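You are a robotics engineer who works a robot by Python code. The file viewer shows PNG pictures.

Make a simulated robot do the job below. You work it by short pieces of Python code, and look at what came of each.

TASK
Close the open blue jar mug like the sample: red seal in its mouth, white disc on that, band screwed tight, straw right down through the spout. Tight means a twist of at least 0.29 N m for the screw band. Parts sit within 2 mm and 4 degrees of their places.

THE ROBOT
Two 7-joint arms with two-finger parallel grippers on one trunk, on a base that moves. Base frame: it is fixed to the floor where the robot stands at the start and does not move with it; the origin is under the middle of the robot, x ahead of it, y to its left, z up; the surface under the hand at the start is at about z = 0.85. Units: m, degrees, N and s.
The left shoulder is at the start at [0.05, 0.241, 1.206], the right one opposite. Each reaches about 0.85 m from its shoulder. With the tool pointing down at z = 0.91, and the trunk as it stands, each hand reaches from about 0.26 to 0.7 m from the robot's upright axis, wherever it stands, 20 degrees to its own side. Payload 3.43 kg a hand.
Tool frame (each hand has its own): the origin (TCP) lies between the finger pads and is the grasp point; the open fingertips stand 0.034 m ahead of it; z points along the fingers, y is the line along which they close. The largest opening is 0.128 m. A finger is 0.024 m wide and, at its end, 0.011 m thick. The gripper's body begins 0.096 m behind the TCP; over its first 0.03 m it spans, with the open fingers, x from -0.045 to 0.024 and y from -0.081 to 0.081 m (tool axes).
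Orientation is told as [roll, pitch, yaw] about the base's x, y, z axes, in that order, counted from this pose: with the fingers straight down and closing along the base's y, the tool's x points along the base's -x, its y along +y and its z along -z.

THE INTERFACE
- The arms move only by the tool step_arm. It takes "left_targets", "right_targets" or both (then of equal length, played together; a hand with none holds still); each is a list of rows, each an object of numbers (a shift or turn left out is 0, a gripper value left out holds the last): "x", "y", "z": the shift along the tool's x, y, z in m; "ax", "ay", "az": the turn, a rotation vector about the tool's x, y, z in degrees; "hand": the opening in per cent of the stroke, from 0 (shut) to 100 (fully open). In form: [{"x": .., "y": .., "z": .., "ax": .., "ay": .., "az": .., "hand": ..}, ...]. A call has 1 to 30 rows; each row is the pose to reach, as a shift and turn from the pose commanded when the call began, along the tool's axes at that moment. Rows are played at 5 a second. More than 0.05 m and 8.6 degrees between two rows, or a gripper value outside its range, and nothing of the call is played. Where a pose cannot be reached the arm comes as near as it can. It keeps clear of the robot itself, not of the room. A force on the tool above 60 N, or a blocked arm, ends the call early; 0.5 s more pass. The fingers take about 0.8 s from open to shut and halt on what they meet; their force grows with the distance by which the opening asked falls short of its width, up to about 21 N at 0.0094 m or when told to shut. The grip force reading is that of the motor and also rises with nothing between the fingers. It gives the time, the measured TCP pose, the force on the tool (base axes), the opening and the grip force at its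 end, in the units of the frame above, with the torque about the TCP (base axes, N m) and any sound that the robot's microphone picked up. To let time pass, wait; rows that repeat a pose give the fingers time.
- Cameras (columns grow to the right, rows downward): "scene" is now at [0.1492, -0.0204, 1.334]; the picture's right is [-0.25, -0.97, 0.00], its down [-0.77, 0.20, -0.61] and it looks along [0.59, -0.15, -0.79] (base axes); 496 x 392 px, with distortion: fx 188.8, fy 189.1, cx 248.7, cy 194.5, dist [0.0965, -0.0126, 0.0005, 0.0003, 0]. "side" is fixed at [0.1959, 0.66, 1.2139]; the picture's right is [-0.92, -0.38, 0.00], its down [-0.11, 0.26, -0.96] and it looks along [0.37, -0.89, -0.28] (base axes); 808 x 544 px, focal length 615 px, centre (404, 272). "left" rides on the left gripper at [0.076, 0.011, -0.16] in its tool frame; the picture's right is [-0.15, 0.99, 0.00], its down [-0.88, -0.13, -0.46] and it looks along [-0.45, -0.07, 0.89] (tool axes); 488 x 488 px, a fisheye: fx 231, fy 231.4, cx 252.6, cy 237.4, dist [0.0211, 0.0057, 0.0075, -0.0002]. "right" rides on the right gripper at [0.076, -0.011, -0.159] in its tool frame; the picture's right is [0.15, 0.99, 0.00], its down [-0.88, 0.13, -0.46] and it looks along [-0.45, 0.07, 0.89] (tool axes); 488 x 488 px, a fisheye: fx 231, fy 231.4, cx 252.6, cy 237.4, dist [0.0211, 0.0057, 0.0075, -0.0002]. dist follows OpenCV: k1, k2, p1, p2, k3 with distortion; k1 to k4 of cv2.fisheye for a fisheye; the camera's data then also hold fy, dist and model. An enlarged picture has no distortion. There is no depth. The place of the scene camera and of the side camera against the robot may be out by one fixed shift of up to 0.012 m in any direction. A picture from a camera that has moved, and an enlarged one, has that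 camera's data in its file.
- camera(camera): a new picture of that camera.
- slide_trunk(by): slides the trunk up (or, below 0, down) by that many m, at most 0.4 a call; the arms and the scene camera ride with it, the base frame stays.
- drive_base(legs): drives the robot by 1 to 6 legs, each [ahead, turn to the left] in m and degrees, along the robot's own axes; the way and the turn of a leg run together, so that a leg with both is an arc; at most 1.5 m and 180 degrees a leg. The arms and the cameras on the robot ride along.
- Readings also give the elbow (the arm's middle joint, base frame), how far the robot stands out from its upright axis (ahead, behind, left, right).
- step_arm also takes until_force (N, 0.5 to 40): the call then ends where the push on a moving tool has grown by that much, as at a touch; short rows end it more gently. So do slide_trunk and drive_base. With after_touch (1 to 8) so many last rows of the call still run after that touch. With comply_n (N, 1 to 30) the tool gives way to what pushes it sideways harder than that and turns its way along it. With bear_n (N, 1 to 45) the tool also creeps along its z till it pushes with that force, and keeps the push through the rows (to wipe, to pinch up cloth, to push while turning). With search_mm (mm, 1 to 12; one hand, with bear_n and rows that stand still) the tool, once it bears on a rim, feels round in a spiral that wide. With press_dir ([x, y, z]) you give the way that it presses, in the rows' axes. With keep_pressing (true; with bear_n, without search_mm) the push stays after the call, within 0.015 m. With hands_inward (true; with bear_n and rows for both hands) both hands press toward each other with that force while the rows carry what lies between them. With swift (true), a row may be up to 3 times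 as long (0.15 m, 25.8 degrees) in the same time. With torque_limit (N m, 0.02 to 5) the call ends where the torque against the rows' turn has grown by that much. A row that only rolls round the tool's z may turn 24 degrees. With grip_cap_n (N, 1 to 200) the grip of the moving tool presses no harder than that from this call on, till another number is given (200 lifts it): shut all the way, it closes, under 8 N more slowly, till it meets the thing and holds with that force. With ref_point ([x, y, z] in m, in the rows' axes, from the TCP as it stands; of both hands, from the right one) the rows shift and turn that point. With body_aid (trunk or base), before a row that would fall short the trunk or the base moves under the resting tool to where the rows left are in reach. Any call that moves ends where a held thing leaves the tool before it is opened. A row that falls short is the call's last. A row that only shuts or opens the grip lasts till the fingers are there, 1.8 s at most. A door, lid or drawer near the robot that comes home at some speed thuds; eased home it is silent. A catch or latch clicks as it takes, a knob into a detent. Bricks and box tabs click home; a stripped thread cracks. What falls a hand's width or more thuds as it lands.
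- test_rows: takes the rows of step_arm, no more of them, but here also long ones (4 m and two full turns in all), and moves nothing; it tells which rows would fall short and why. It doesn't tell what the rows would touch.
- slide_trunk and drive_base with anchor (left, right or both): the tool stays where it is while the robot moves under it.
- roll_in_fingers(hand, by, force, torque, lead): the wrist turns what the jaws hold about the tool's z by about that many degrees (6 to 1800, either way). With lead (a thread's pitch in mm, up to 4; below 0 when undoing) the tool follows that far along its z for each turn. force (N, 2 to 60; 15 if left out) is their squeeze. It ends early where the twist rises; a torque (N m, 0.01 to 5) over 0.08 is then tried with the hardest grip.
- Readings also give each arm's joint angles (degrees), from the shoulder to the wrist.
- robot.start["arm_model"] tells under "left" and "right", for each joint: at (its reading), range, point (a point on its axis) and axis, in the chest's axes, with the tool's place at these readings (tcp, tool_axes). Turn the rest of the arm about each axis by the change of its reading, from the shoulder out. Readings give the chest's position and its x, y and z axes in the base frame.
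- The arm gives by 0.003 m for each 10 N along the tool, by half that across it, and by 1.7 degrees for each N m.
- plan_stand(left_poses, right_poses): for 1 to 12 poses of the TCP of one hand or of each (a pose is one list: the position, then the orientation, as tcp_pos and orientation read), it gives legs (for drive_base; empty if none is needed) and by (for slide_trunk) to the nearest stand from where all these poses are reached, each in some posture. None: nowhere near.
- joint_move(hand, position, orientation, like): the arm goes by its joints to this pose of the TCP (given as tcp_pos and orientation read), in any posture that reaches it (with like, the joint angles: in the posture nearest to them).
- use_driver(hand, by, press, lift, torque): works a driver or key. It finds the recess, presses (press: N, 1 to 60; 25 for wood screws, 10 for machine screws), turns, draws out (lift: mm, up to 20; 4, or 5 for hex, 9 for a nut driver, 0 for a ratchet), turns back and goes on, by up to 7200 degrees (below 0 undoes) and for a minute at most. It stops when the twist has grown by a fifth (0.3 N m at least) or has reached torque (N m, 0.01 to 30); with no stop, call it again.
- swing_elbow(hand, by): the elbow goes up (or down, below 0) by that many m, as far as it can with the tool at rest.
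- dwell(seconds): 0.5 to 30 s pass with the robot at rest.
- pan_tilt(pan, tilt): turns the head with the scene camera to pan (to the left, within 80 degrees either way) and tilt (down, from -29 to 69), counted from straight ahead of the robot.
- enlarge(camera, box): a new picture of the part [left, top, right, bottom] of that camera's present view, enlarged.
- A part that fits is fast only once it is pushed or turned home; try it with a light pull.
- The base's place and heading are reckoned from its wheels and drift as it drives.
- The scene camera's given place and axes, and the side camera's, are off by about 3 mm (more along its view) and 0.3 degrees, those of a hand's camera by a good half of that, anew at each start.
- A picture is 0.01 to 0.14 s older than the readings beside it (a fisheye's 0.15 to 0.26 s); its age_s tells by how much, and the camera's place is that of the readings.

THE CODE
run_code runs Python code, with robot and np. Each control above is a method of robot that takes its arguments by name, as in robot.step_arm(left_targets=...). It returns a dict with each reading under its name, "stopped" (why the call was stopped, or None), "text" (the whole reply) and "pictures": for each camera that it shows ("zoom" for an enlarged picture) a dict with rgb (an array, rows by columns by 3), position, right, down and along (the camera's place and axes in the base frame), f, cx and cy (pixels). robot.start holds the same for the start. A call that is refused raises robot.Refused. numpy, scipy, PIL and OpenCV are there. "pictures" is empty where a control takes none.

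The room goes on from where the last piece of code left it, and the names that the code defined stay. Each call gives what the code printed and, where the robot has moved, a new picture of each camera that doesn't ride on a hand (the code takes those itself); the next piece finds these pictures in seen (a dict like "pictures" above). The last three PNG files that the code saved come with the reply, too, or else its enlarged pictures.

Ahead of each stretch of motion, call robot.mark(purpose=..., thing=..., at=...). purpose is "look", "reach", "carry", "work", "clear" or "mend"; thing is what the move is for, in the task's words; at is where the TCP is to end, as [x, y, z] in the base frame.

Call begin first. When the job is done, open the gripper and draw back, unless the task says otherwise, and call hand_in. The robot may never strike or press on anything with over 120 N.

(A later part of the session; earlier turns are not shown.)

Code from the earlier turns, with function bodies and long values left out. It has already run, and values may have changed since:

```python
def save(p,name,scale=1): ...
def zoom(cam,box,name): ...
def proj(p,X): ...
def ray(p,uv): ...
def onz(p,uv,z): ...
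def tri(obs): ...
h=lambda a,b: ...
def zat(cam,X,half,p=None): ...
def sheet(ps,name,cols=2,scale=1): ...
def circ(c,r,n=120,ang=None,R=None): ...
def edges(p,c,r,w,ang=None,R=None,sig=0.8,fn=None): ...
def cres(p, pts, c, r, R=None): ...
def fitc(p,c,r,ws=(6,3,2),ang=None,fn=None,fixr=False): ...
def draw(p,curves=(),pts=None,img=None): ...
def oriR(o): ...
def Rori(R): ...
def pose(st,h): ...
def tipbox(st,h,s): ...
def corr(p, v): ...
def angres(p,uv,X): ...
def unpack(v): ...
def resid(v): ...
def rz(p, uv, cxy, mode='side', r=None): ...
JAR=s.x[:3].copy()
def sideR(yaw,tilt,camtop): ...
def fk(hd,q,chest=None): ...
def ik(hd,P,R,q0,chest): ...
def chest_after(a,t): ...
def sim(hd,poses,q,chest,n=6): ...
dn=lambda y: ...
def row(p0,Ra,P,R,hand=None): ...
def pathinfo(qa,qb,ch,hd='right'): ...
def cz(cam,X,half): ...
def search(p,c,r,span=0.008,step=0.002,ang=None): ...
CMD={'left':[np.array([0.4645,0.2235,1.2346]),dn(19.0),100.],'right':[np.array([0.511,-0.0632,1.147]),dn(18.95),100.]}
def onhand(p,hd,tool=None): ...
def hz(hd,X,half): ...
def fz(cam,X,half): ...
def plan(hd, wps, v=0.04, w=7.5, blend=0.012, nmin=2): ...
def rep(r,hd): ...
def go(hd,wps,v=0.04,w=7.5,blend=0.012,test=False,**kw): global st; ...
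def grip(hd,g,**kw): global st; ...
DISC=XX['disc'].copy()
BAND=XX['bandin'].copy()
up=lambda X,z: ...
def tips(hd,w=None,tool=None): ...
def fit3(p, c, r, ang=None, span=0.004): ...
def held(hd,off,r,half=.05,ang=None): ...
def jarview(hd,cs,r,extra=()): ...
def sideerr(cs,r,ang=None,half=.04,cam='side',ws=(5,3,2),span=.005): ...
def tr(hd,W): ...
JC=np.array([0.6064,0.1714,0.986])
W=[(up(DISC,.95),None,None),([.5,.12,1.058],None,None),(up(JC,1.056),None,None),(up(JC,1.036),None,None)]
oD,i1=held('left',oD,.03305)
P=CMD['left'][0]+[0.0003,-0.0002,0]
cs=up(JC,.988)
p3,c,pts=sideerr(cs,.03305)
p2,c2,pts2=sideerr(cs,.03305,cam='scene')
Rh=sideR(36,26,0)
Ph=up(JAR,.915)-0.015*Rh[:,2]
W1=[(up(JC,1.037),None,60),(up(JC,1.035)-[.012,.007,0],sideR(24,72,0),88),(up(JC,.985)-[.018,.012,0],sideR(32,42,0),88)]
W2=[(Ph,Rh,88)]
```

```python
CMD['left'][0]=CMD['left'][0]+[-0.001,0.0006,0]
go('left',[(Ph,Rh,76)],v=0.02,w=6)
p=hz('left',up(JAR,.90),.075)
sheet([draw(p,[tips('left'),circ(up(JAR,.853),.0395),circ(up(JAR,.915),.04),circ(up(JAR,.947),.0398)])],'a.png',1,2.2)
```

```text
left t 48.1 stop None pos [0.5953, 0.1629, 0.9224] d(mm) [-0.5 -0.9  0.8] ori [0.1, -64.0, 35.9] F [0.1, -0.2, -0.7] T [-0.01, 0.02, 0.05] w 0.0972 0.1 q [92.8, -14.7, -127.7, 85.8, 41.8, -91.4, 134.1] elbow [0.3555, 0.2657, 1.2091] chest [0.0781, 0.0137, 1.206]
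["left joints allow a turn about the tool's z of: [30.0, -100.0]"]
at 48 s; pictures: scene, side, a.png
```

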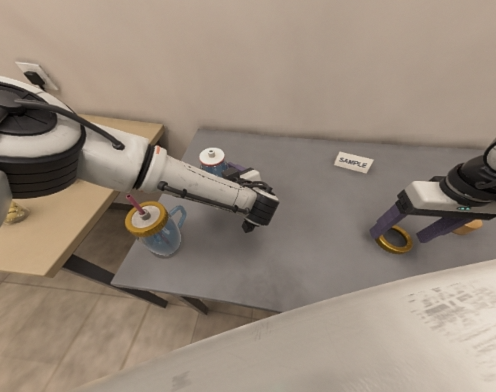

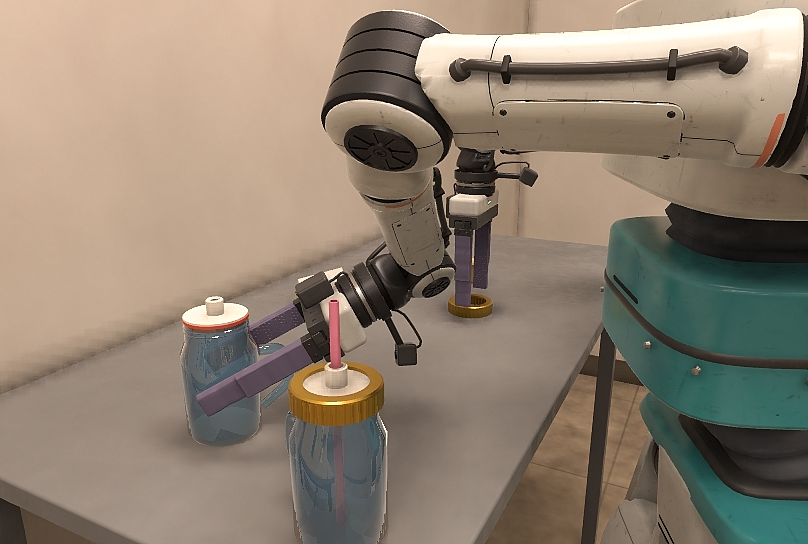

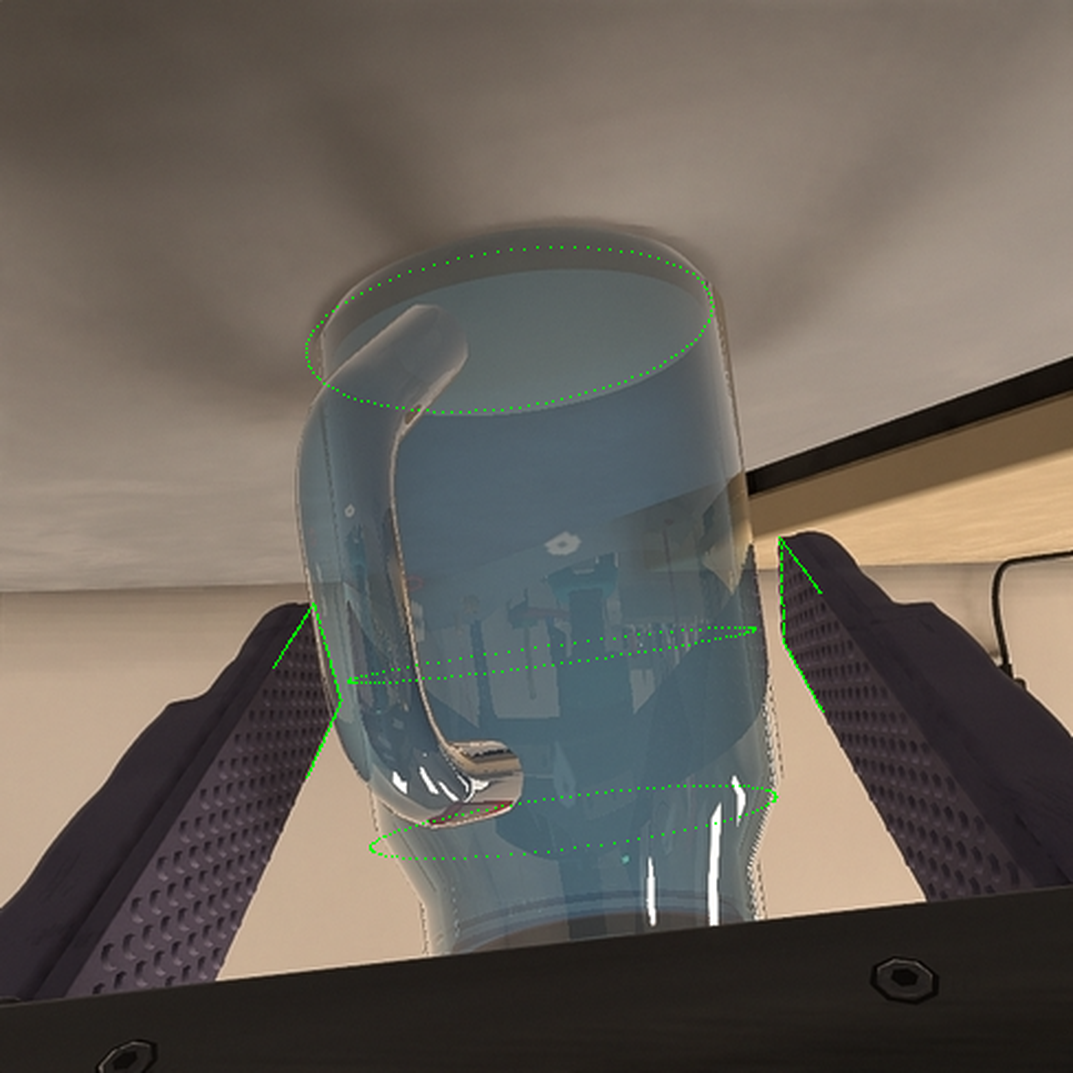

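```python
robot.mark(purpose='work',thing='blue jar mug',at=Ph.tolist())
st=robot.step_arm(left_targets=[{'y':.0008,'hand':70},{'y':.0008,'hand':64},{'y':.0008,'hand':0}]);CMD['left'][2]=0.;rep(st,'left')
p=hz('right',BAND,.05);c,r,pts,m=fitc(p,[.4685,-.3095,.87],.0361,ws=(2.5,2,1.5));print(c,r,len(pts))
CMD['right'][0]=CMD['right'][0]+[-0.0011,0.0023,0]
robot.mark(purpose='reach',thing='screw band',at=up(BAND,.8875).tolist())
go('right',[(up(BAND,.8875),None,68)],v=0.012)
grip('right',0)
P,R=CMD['right'][:2]
p=hz('right',BAND,.05);c,r,pts,m=fitc(p,search(p,BAND,.0268,.003,.0005),.0268,ws=(2.5,2,1.5));print(R.T@(c-P),r,len(pts))
c,r,pts2,m=fitc(p,c,.0361,ws=(2.5,2,1.5));print(R.T@(c-P),r,len(pts2))
cs=up(JC,.988);p3,c3,pts3=sideerr(cs,.03305);p2,c2,pts4=sideerr(cs,.03305,cam='scene')
p4=fz('side',BAND,.045)
sheet([draw(p,[tips('right')],np.r_[pts,pts2]),draw(p4,[tips('right')])],'a.png',2,1.2);sheet([draw(p3,[],pts3),draw(p2,[],pts4)],'b.png',2)
rep(st,'left')
```

```text
left t 49.8 stop None pos [0.5955, 0.162, 0.9221] d(mm) [-0.3 -1.8  0.5] ori [0.0, -64.0, 35.9] F [0.1, 0.6, 1.1] T [0.02, 0.03, -0.02] w 0.0797 21.3 q [91.5, -13.6, -126.4, 86.0, 40.0, -92.4, 133.0] elbow [0.3545, 0.2726, 1.2015] chest [0.0781, 0.0137, 1.2068]
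["left joints allow a turn about the tool's z of: [30.0, -100.0]"]
[ 0.4692 -0.3094  0.87  ] 0.03576945832129146 120
right t 51.1 stop None pos [0.465, -0.308, 0.8869] d(mm) [-2.2 -1.3 -0.6] ori [-0.1, 0.0, -0.1] F [-0.6, 0.5, -0.3] T [-0.08, -0.02, -0.01] w 0.0868 0.2 q [109.0, 106.0, -123.9, 129.8, -104.1, 81.5, -134.6] elbow [0.2413, -0.5048, 1.1729] chest [0.0784, 0.0136, 1.205]
["right joints allow a turn about the tool's z of: [310.0, -30.0]"]
right t 52.1 stop None pos [0.465, -0.3082, 0.8867] d(mm) [-2.2 -1.5 -0.8] ori [-0.1, 0.0, -0.1] F [0.1, 0.1, -0.1] T [0.01, 0.01, 0.01] w 0.0741 21.0 q [109.0, 106.1, -123.9, 129.8, -104.1, 81.5, -134.6] elbow [0.2413, -0.5048, 1.1729] chest [0.0784, 0.0136, 1.205]
["right joints allow a turn about the tool's z of: [310.0, -30.0]"]
[-0.0006 -0.0002  0.0176] 0.026824450055352323 117
[-0.0006 -0.0002  0.0176] 0.03588669362691233 119
side left by 0.61 n [0.759 0.651] up (if no range error) 0.63 109
scene left by -1.49 n [-0.319  0.948] up (if no range error) 1.01 118
left t 52.1 stop None pos [0.5955, 0.1619, 0.9221] d(mm) [-0.3 -1.9  0.5] ori [0.0, -64.0, 35.9] F [-0.3, -0.3, 0.5] T [0.02, -0.02, -0.01] w 0.0797 20.7 q [91.6, -13.6, -126.3, 86.2, 40.1, -92.4, 133.0] elbow [0.3587, 0.2719, 1.203] chest [0.0784, 0.0136, 1.205]
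["right joints allow a turn about the tool's z of: [310.0, -30.0]"]
at 52 s; pictures: scene, side, a.png, b.png
```

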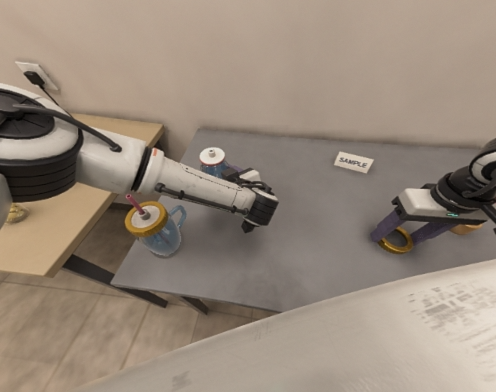

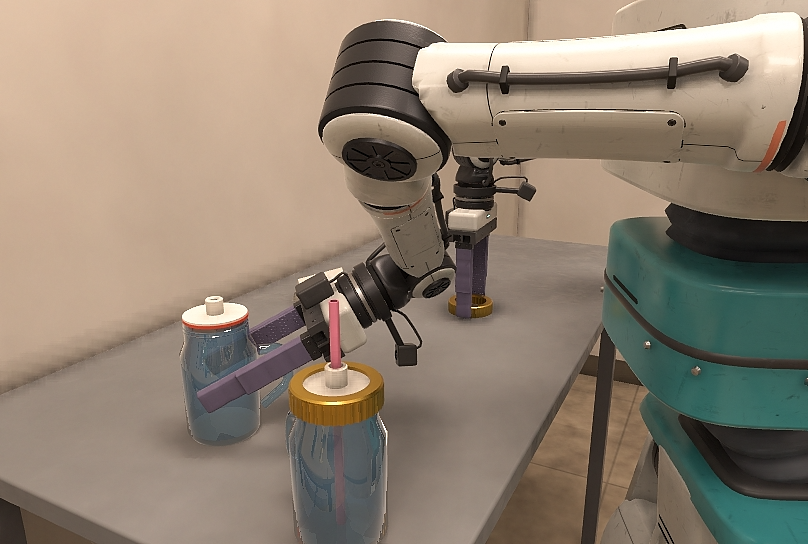

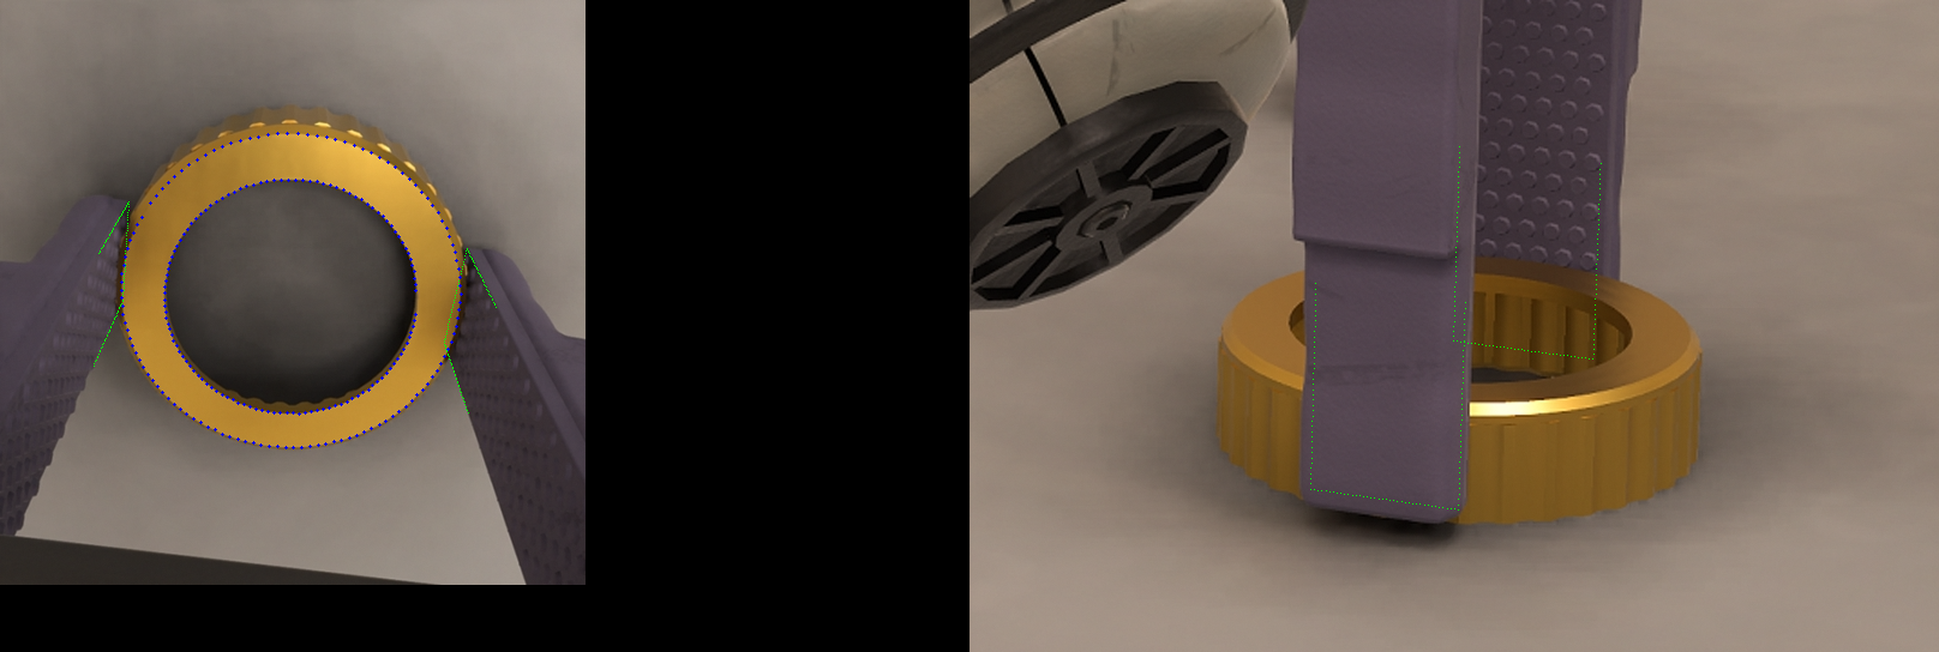

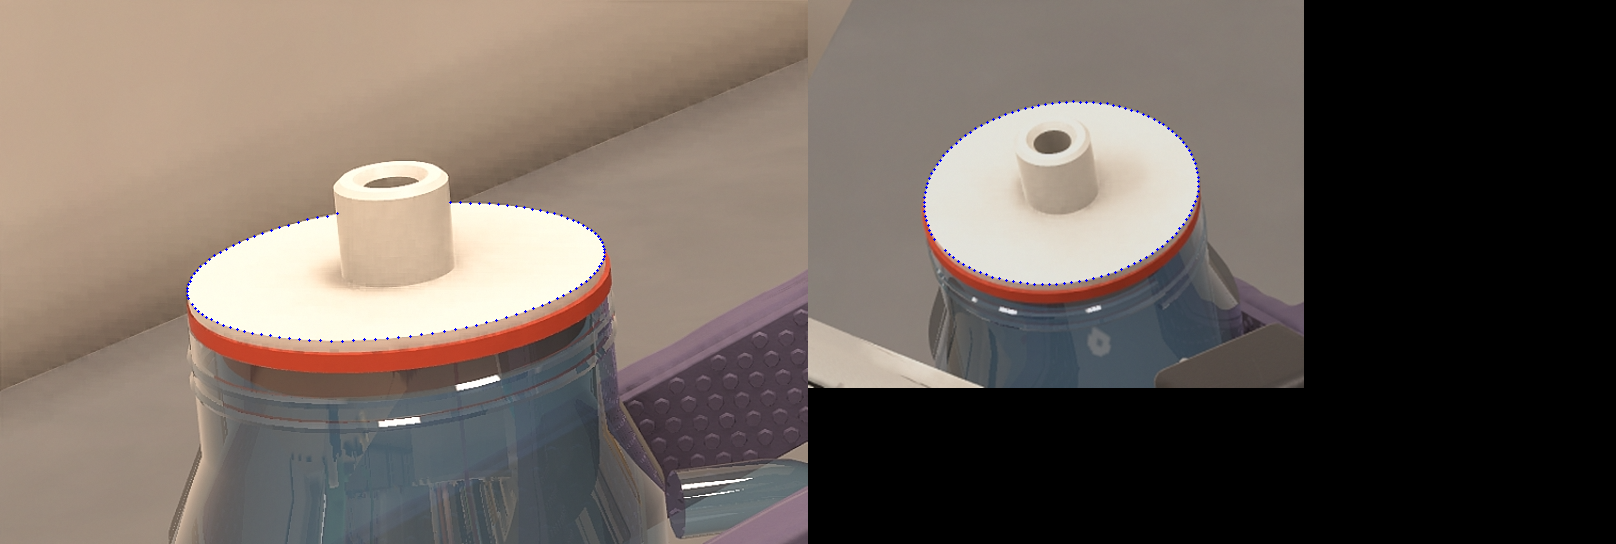

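```python
JC=np.array([0.6077,0.1707,0.986]);oB=np.array([-0.0006,-0.0002,0.0176]);Rb=dn(44)
Pb=JC-Rb@oB
robot.mark(purpose='carry',thing='screw band',at=up(Pb,1.015).tolist())
W=[(up(BAND,.96),None,None),([.62,-.09,1.085],dn(25),None),([.645,.06,1.085],dn(38),None),(up(Pb,1.075),Rb,None),(up(Pb,1.029),None,None)]
go('right',W,test=True)
go('right',W,v=0.03,blend=0.014)
cs=up(JC,1.0114)
p3,c3,pts3=sideerr(cs,.0268,half=.045);p2,c2,pts2=sideerr(cs,.0268,cam='scene',half=.045)
P,R=CMD['right'][:2]
p=hz('right',cs,.05);c,r,pts,m=fitc(p,search(p,cs,.0268,.003,.0005),.0268,ws=(2.5,2,1.5));print(R.T@(c-P),r,len(pts))
sheet([draw(p3,[circ(cs,.0359),circ(up(JC,.986),.0335)],pts3)],'a.png',1,1.5);sheet([draw(p2,[circ(cs,.0359),circ(up(JC,.986),.0335)],pts2),draw(p,[circ(up(JC,1.004),.006,40),circ(up(JC,.988),.009,40)],pts)],'b.png',2,1.7)
```

```text
20 every row is in reach
right t 57.6 stop None pos [0.6049, 0.1704, 1.0296] d(mm) [-2.2 -0.   0.6] ori [0.0, -0.2, 43.9] F [0.2, 0.4, 0.5] T [-0.01, -0.01, 0.01] w 0.0741 21.5 q [103.0, 5.7, -101.7, 60.7, -73.9, 87.4, -151.7] elbow [0.4925, -0.1111, 1.2707] chest [0.0784, 0.0135, 1.2054]
["right joints allow a turn about the tool's z of: [340.0, -20.0]"]
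side left by -0.54 n [0.759 0.652] up (if no range error) 0.23 65
scene left by 0.42 n [-0.317  0.948] up (if no range error) -0.97 97
[-0.0005 -0.0002  0.0176] 0.026831132432894117 115
at 58 s; pictures: scene, side, a.png, b.png
```

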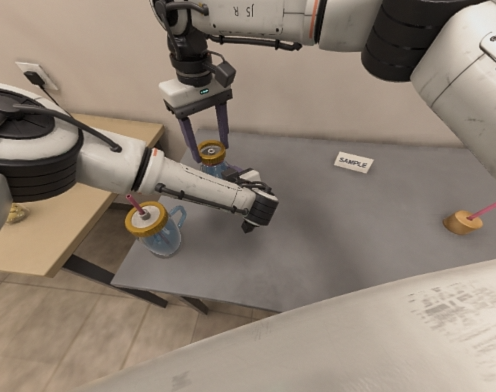

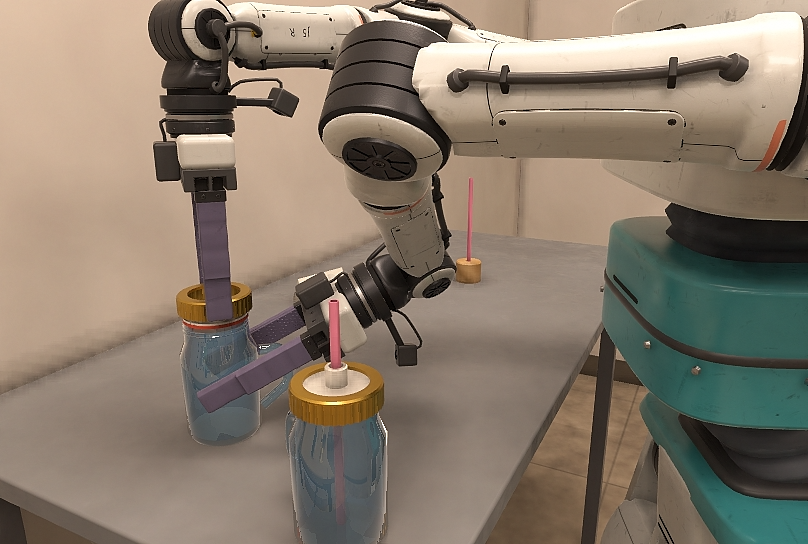

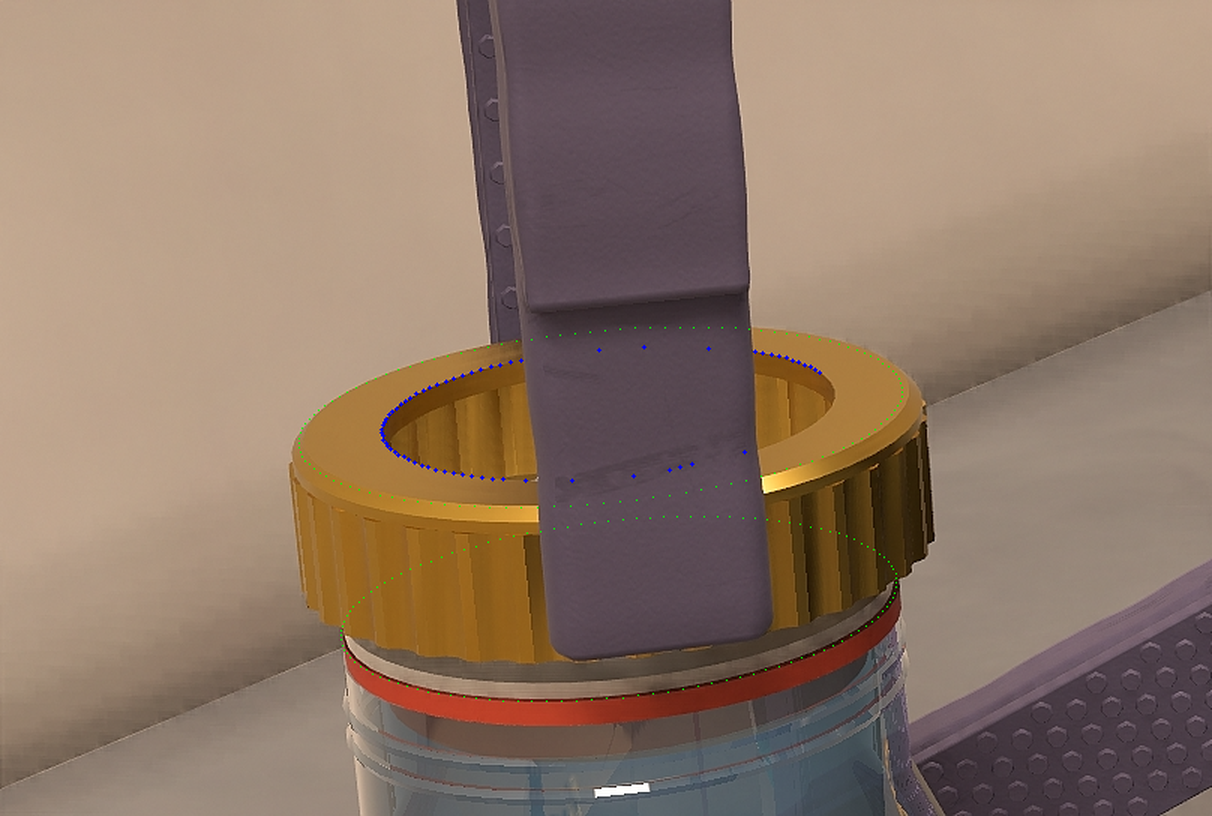

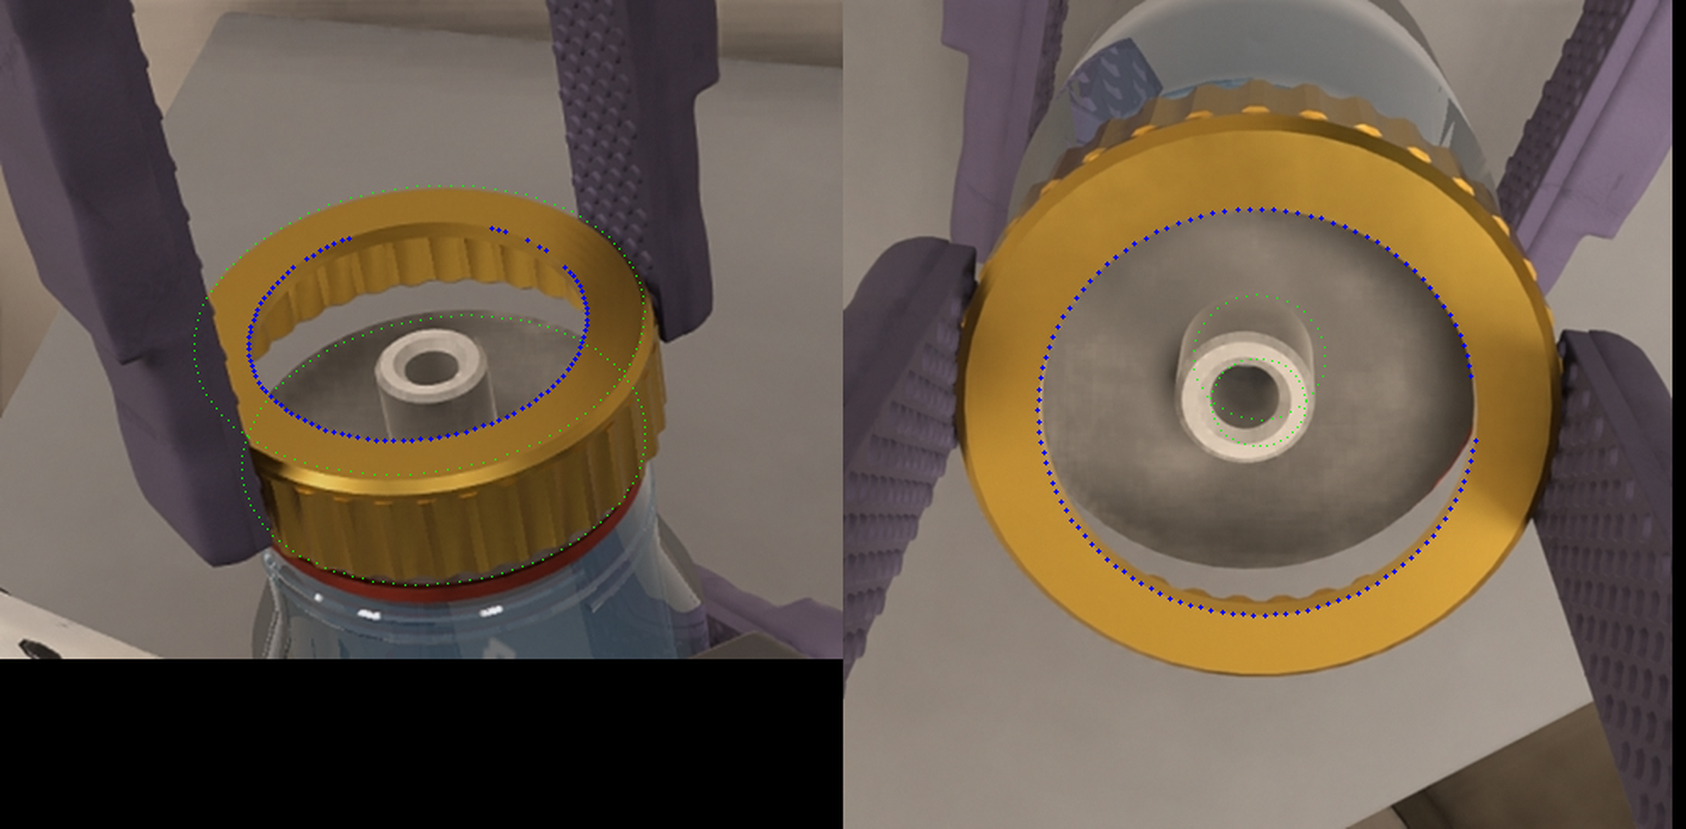

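```python
P=CMD['right'][0].copy();CMD['right'][0]=P+[-0.0007,0.0002,0]
go('right',[(P-[0,0,.002],None,None),(up(P,1.008),None,None)],v=0.003,blend=0.0005,until_force=4)
def bandchk():
    cs=up(JC,st['right_tcp_pos'][2]-.0178)
    p3,c3,pts3=sideerr(cs,.0268,half=.045);p2,c2,pts2=sideerr(cs,.0268,cam='scene',half=.045)
    X,res=tri([(p3,proj(p3,c3)[0]),(p2,proj(p2,c2)[0])]);print('band top',X,res)
    p=hz('right',cs,.05)
    sheet([draw(p3,[circ(c3,.0359)],pts3)],'a.png',1,1.5);sheet([draw(p2,[circ(c2,.0359)],pts2),draw(p)],'b.png',2,1.7)
bandchk()
```

```text
right t 60.0 stop stopped in row 9 (right hand): the force on the tool changed by as much as was asked; the commanded pose now lies on the row's line, as far along as the tool got pos [0.6056, 0.1699, 1.0145] d(mm) [0. 0. 0.] ori [0.0, -0.2, 43.9] F [1.1, -0.7, 0.7] T [0.02, 0.0, -0.02] w 0.0741 21.1 q [102.5, 5.7, -103.9, 61.2, -73.1, 85.0, -151.7] elbow [0.4969, -0.1121, 1.2659] chest [0.0784, 0.0135, 1.2054]
["right joints allow a turn about the tool's z of: [340.0, -20.0]", "stopped in row 9 (right hand): the force on the tool changed by as much as was asked; the commanded pose now lies on the row's line, as far along as the tool got"]
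side left by -0.27 n [0.759 0.652] up (if no range error) -0.68 88
scene left by 0.04 n [-0.317  0.948] up (if no range error) -1.3 110
band top [0.6073 0.1706 0.9959] [np.float64(0.1), np.float64(0.1)]
at 60 s; pictures: scene, side, a.png, b.png
```

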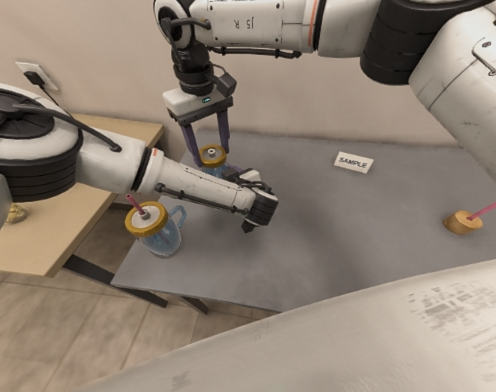

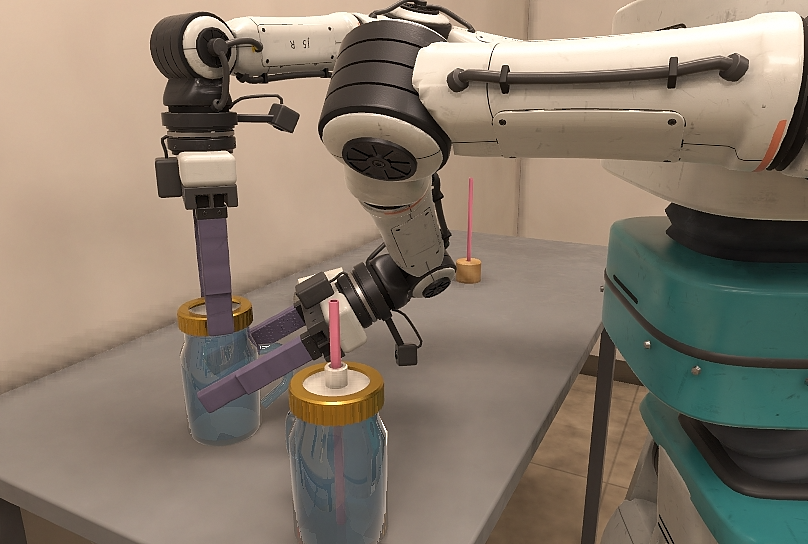

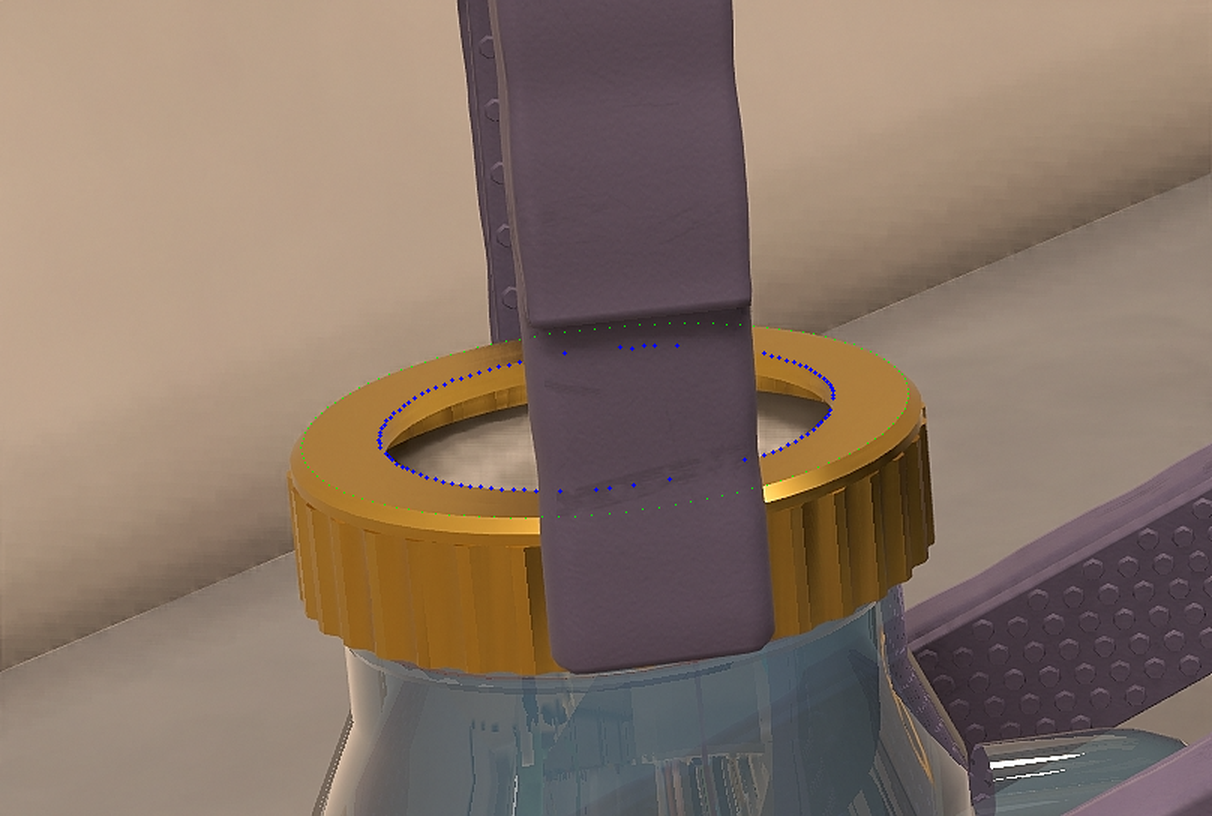

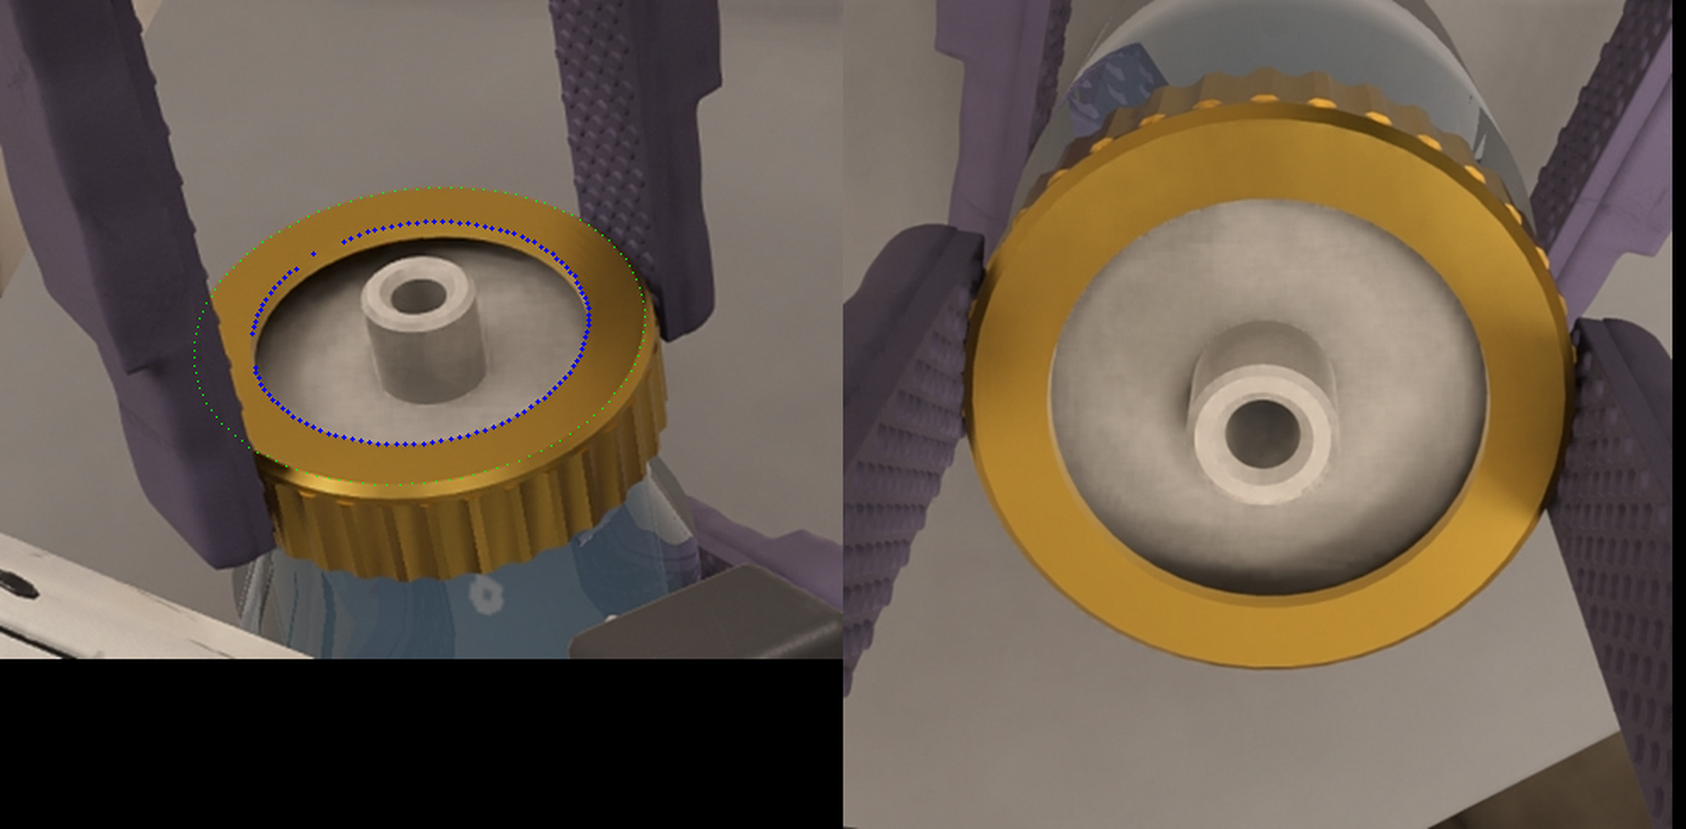

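```python
CMD['right'][0]=np.array([0.6073,0.1706,0.9959])-Rb@oB;CMD['right'][1]=Rb
robot.mark(purpose='work',thing='screw band',at=up(Pb,1.0095).tolist())
def turn(angs,**kw):
    global st
    st=robot.step_arm(right_targets=[{'az':float(a)} for a in angs],**kw)
    CMD['right'][1]=dn(st['right_orientation'][2]);CMD['right'][0][2]=st['right_tcp_pos'][2]-.0007
    rep(st,'right');rep(st,'left')
turn(np.cumsum([5,10]+[15]*12+[10,5]),bear_n=5,torque_limit=0.4)
bandchk()
```

```text
right t 63.6 stop None pos [0.6069, 0.1703, 1.0112] d(mm) [ 0.2 -0.   0.7] ori [-0.2, 0.4, -166.0] F [3.9, 0.1, 4.9] T [-0.02, -0.17, 0.02] w 0.0741 21.6 q [109.3, 2.9, -117.7, 60.9, -59.9, 77.6, 55.0] elbow [0.483, -0.1027, 1.3001] chest [0.0783, 0.0133, 1.2054]
["right joints allow a turn about the tool's z of: [130.0, -230.0]"]
left t 63.6 stop None pos [0.5944, 0.162, 0.921] d(mm) [-1.4 -1.8 -0.6] ori [0.0, -64.1, 36.1] F [-1.7, -0.8, -0.1] T [-0.03, -0.09, -0.03] w 0.0797 21.0 q [91.5, -13.7, -126.5, 86.2, 40.0, -92.6, 133.2] elbow [0.3601, 0.2715, 1.2025] chest [0.0783, 0.0133, 1.2054]
["right joints allow a turn about the tool's z of: [130.0, -230.0]"]
side left by -1.43 n [0.759 0.652] up (if no range error) 0.2 67
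scene left by -0.15 n [-0.317  0.948] up (if no range error) -1.19 77
band top [0.6062 0.1701 0.9937] [np.float64(0.1), np.float64(0.1)]
at 64 s; pictures: scene, side, a.png, b.png
```

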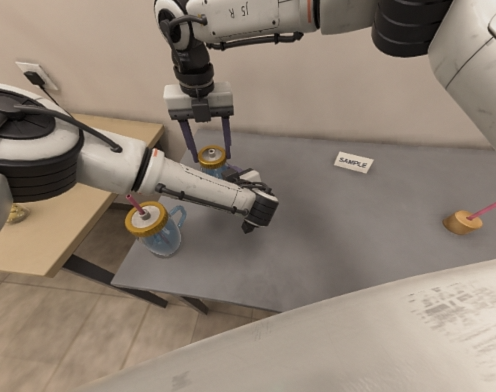

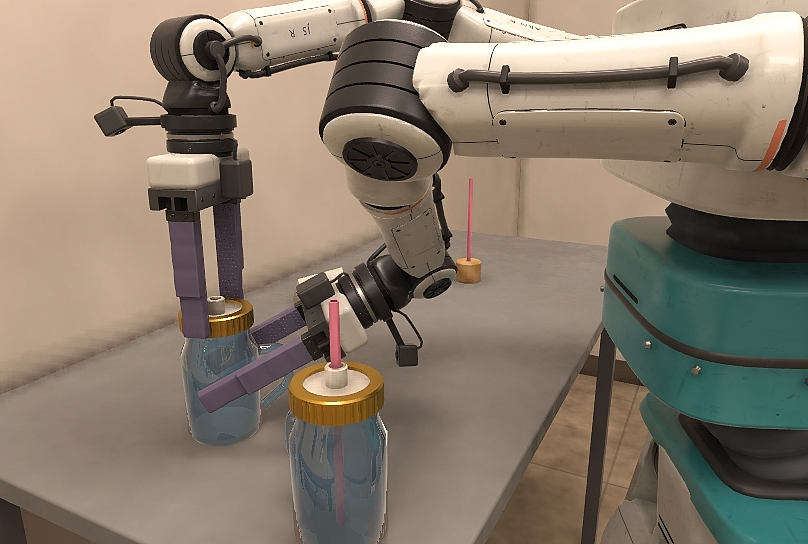

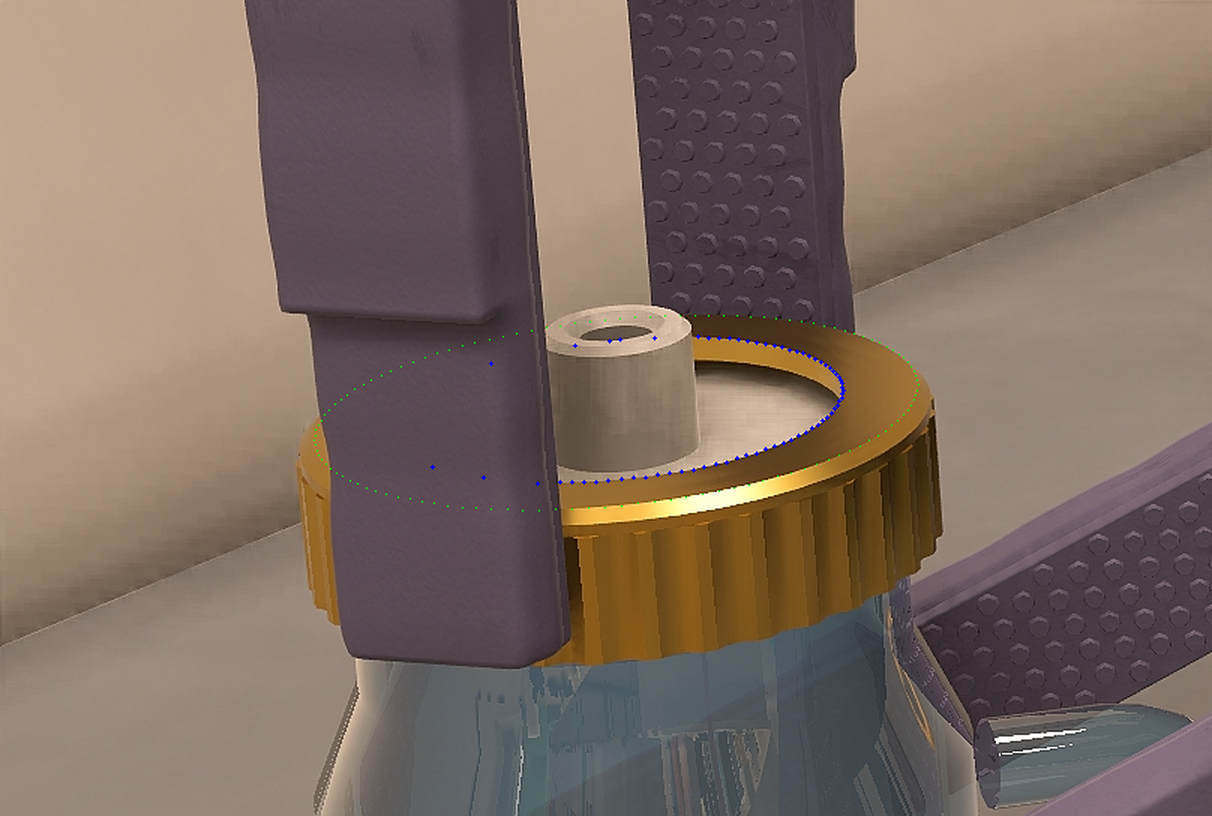

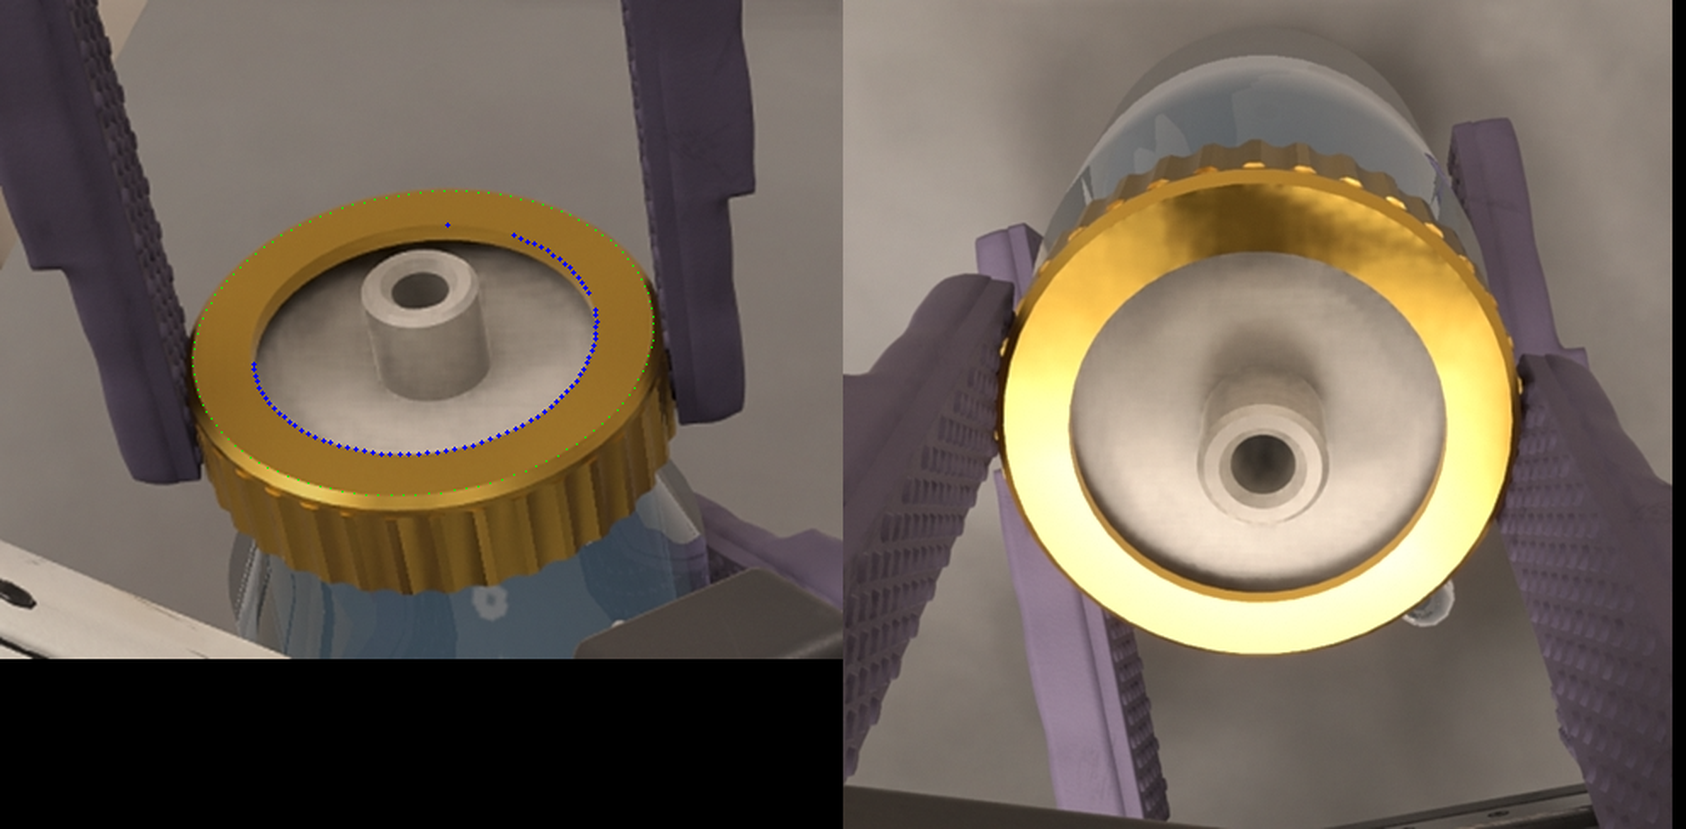

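```python
turn(np.cumsum([5,10]+[12]*6+[10,6,3]),bear_n=5,torque_limit=0.4)
bandchk()
```

```text
right t 66.2 stop None pos [0.606, 0.1688, 1.0106] d(mm) [-0.7 -1.5  0.7] ori [-0.2, 0.2, 88.2] F [2.3, -2.0, 6.3] T [-0.07, 0.18, 0.07] w 0.0741 21.5 q [114.8, -1.1, -129.7, 60.8, -47.1, 72.3, 156.5] elbow [0.4664, -0.083, 1.323] chest [0.0781, 0.0133, 1.2054]
["right joints allow a turn about the tool's z of: [20.0, -330.0]"]
left t 66.2 stop None pos [0.5944, 0.1624, 0.921] d(mm) [-1.4 -1.4 -0.6] ori [-0.3, -64.0, 36.4] F [-2.0, 1.2, 0.8] T [-0.08, -0.13, -0.03] w 0.0797 21.2 q [91.5, -13.5, -126.3, 86.2, 40.0, -92.4, 133.2] elbow [0.3555, 0.2712, 1.2038] chest [0.0781, 0.0133, 1.2054]
["right joints allow a turn about the tool's z of: [20.0, -330.0]"]
side left by -0.46 n [0.759 0.652] up (if no range error) -0.42 71
scene left by 0.23 n [-0.317  0.948] up (if no range error) -1.38 65
band top [0.6069 0.1707 0.9924] [np.float64(0.2), np.float64(0.2)]
at 66 s; pictures: scene, side, a.png, b.png
```

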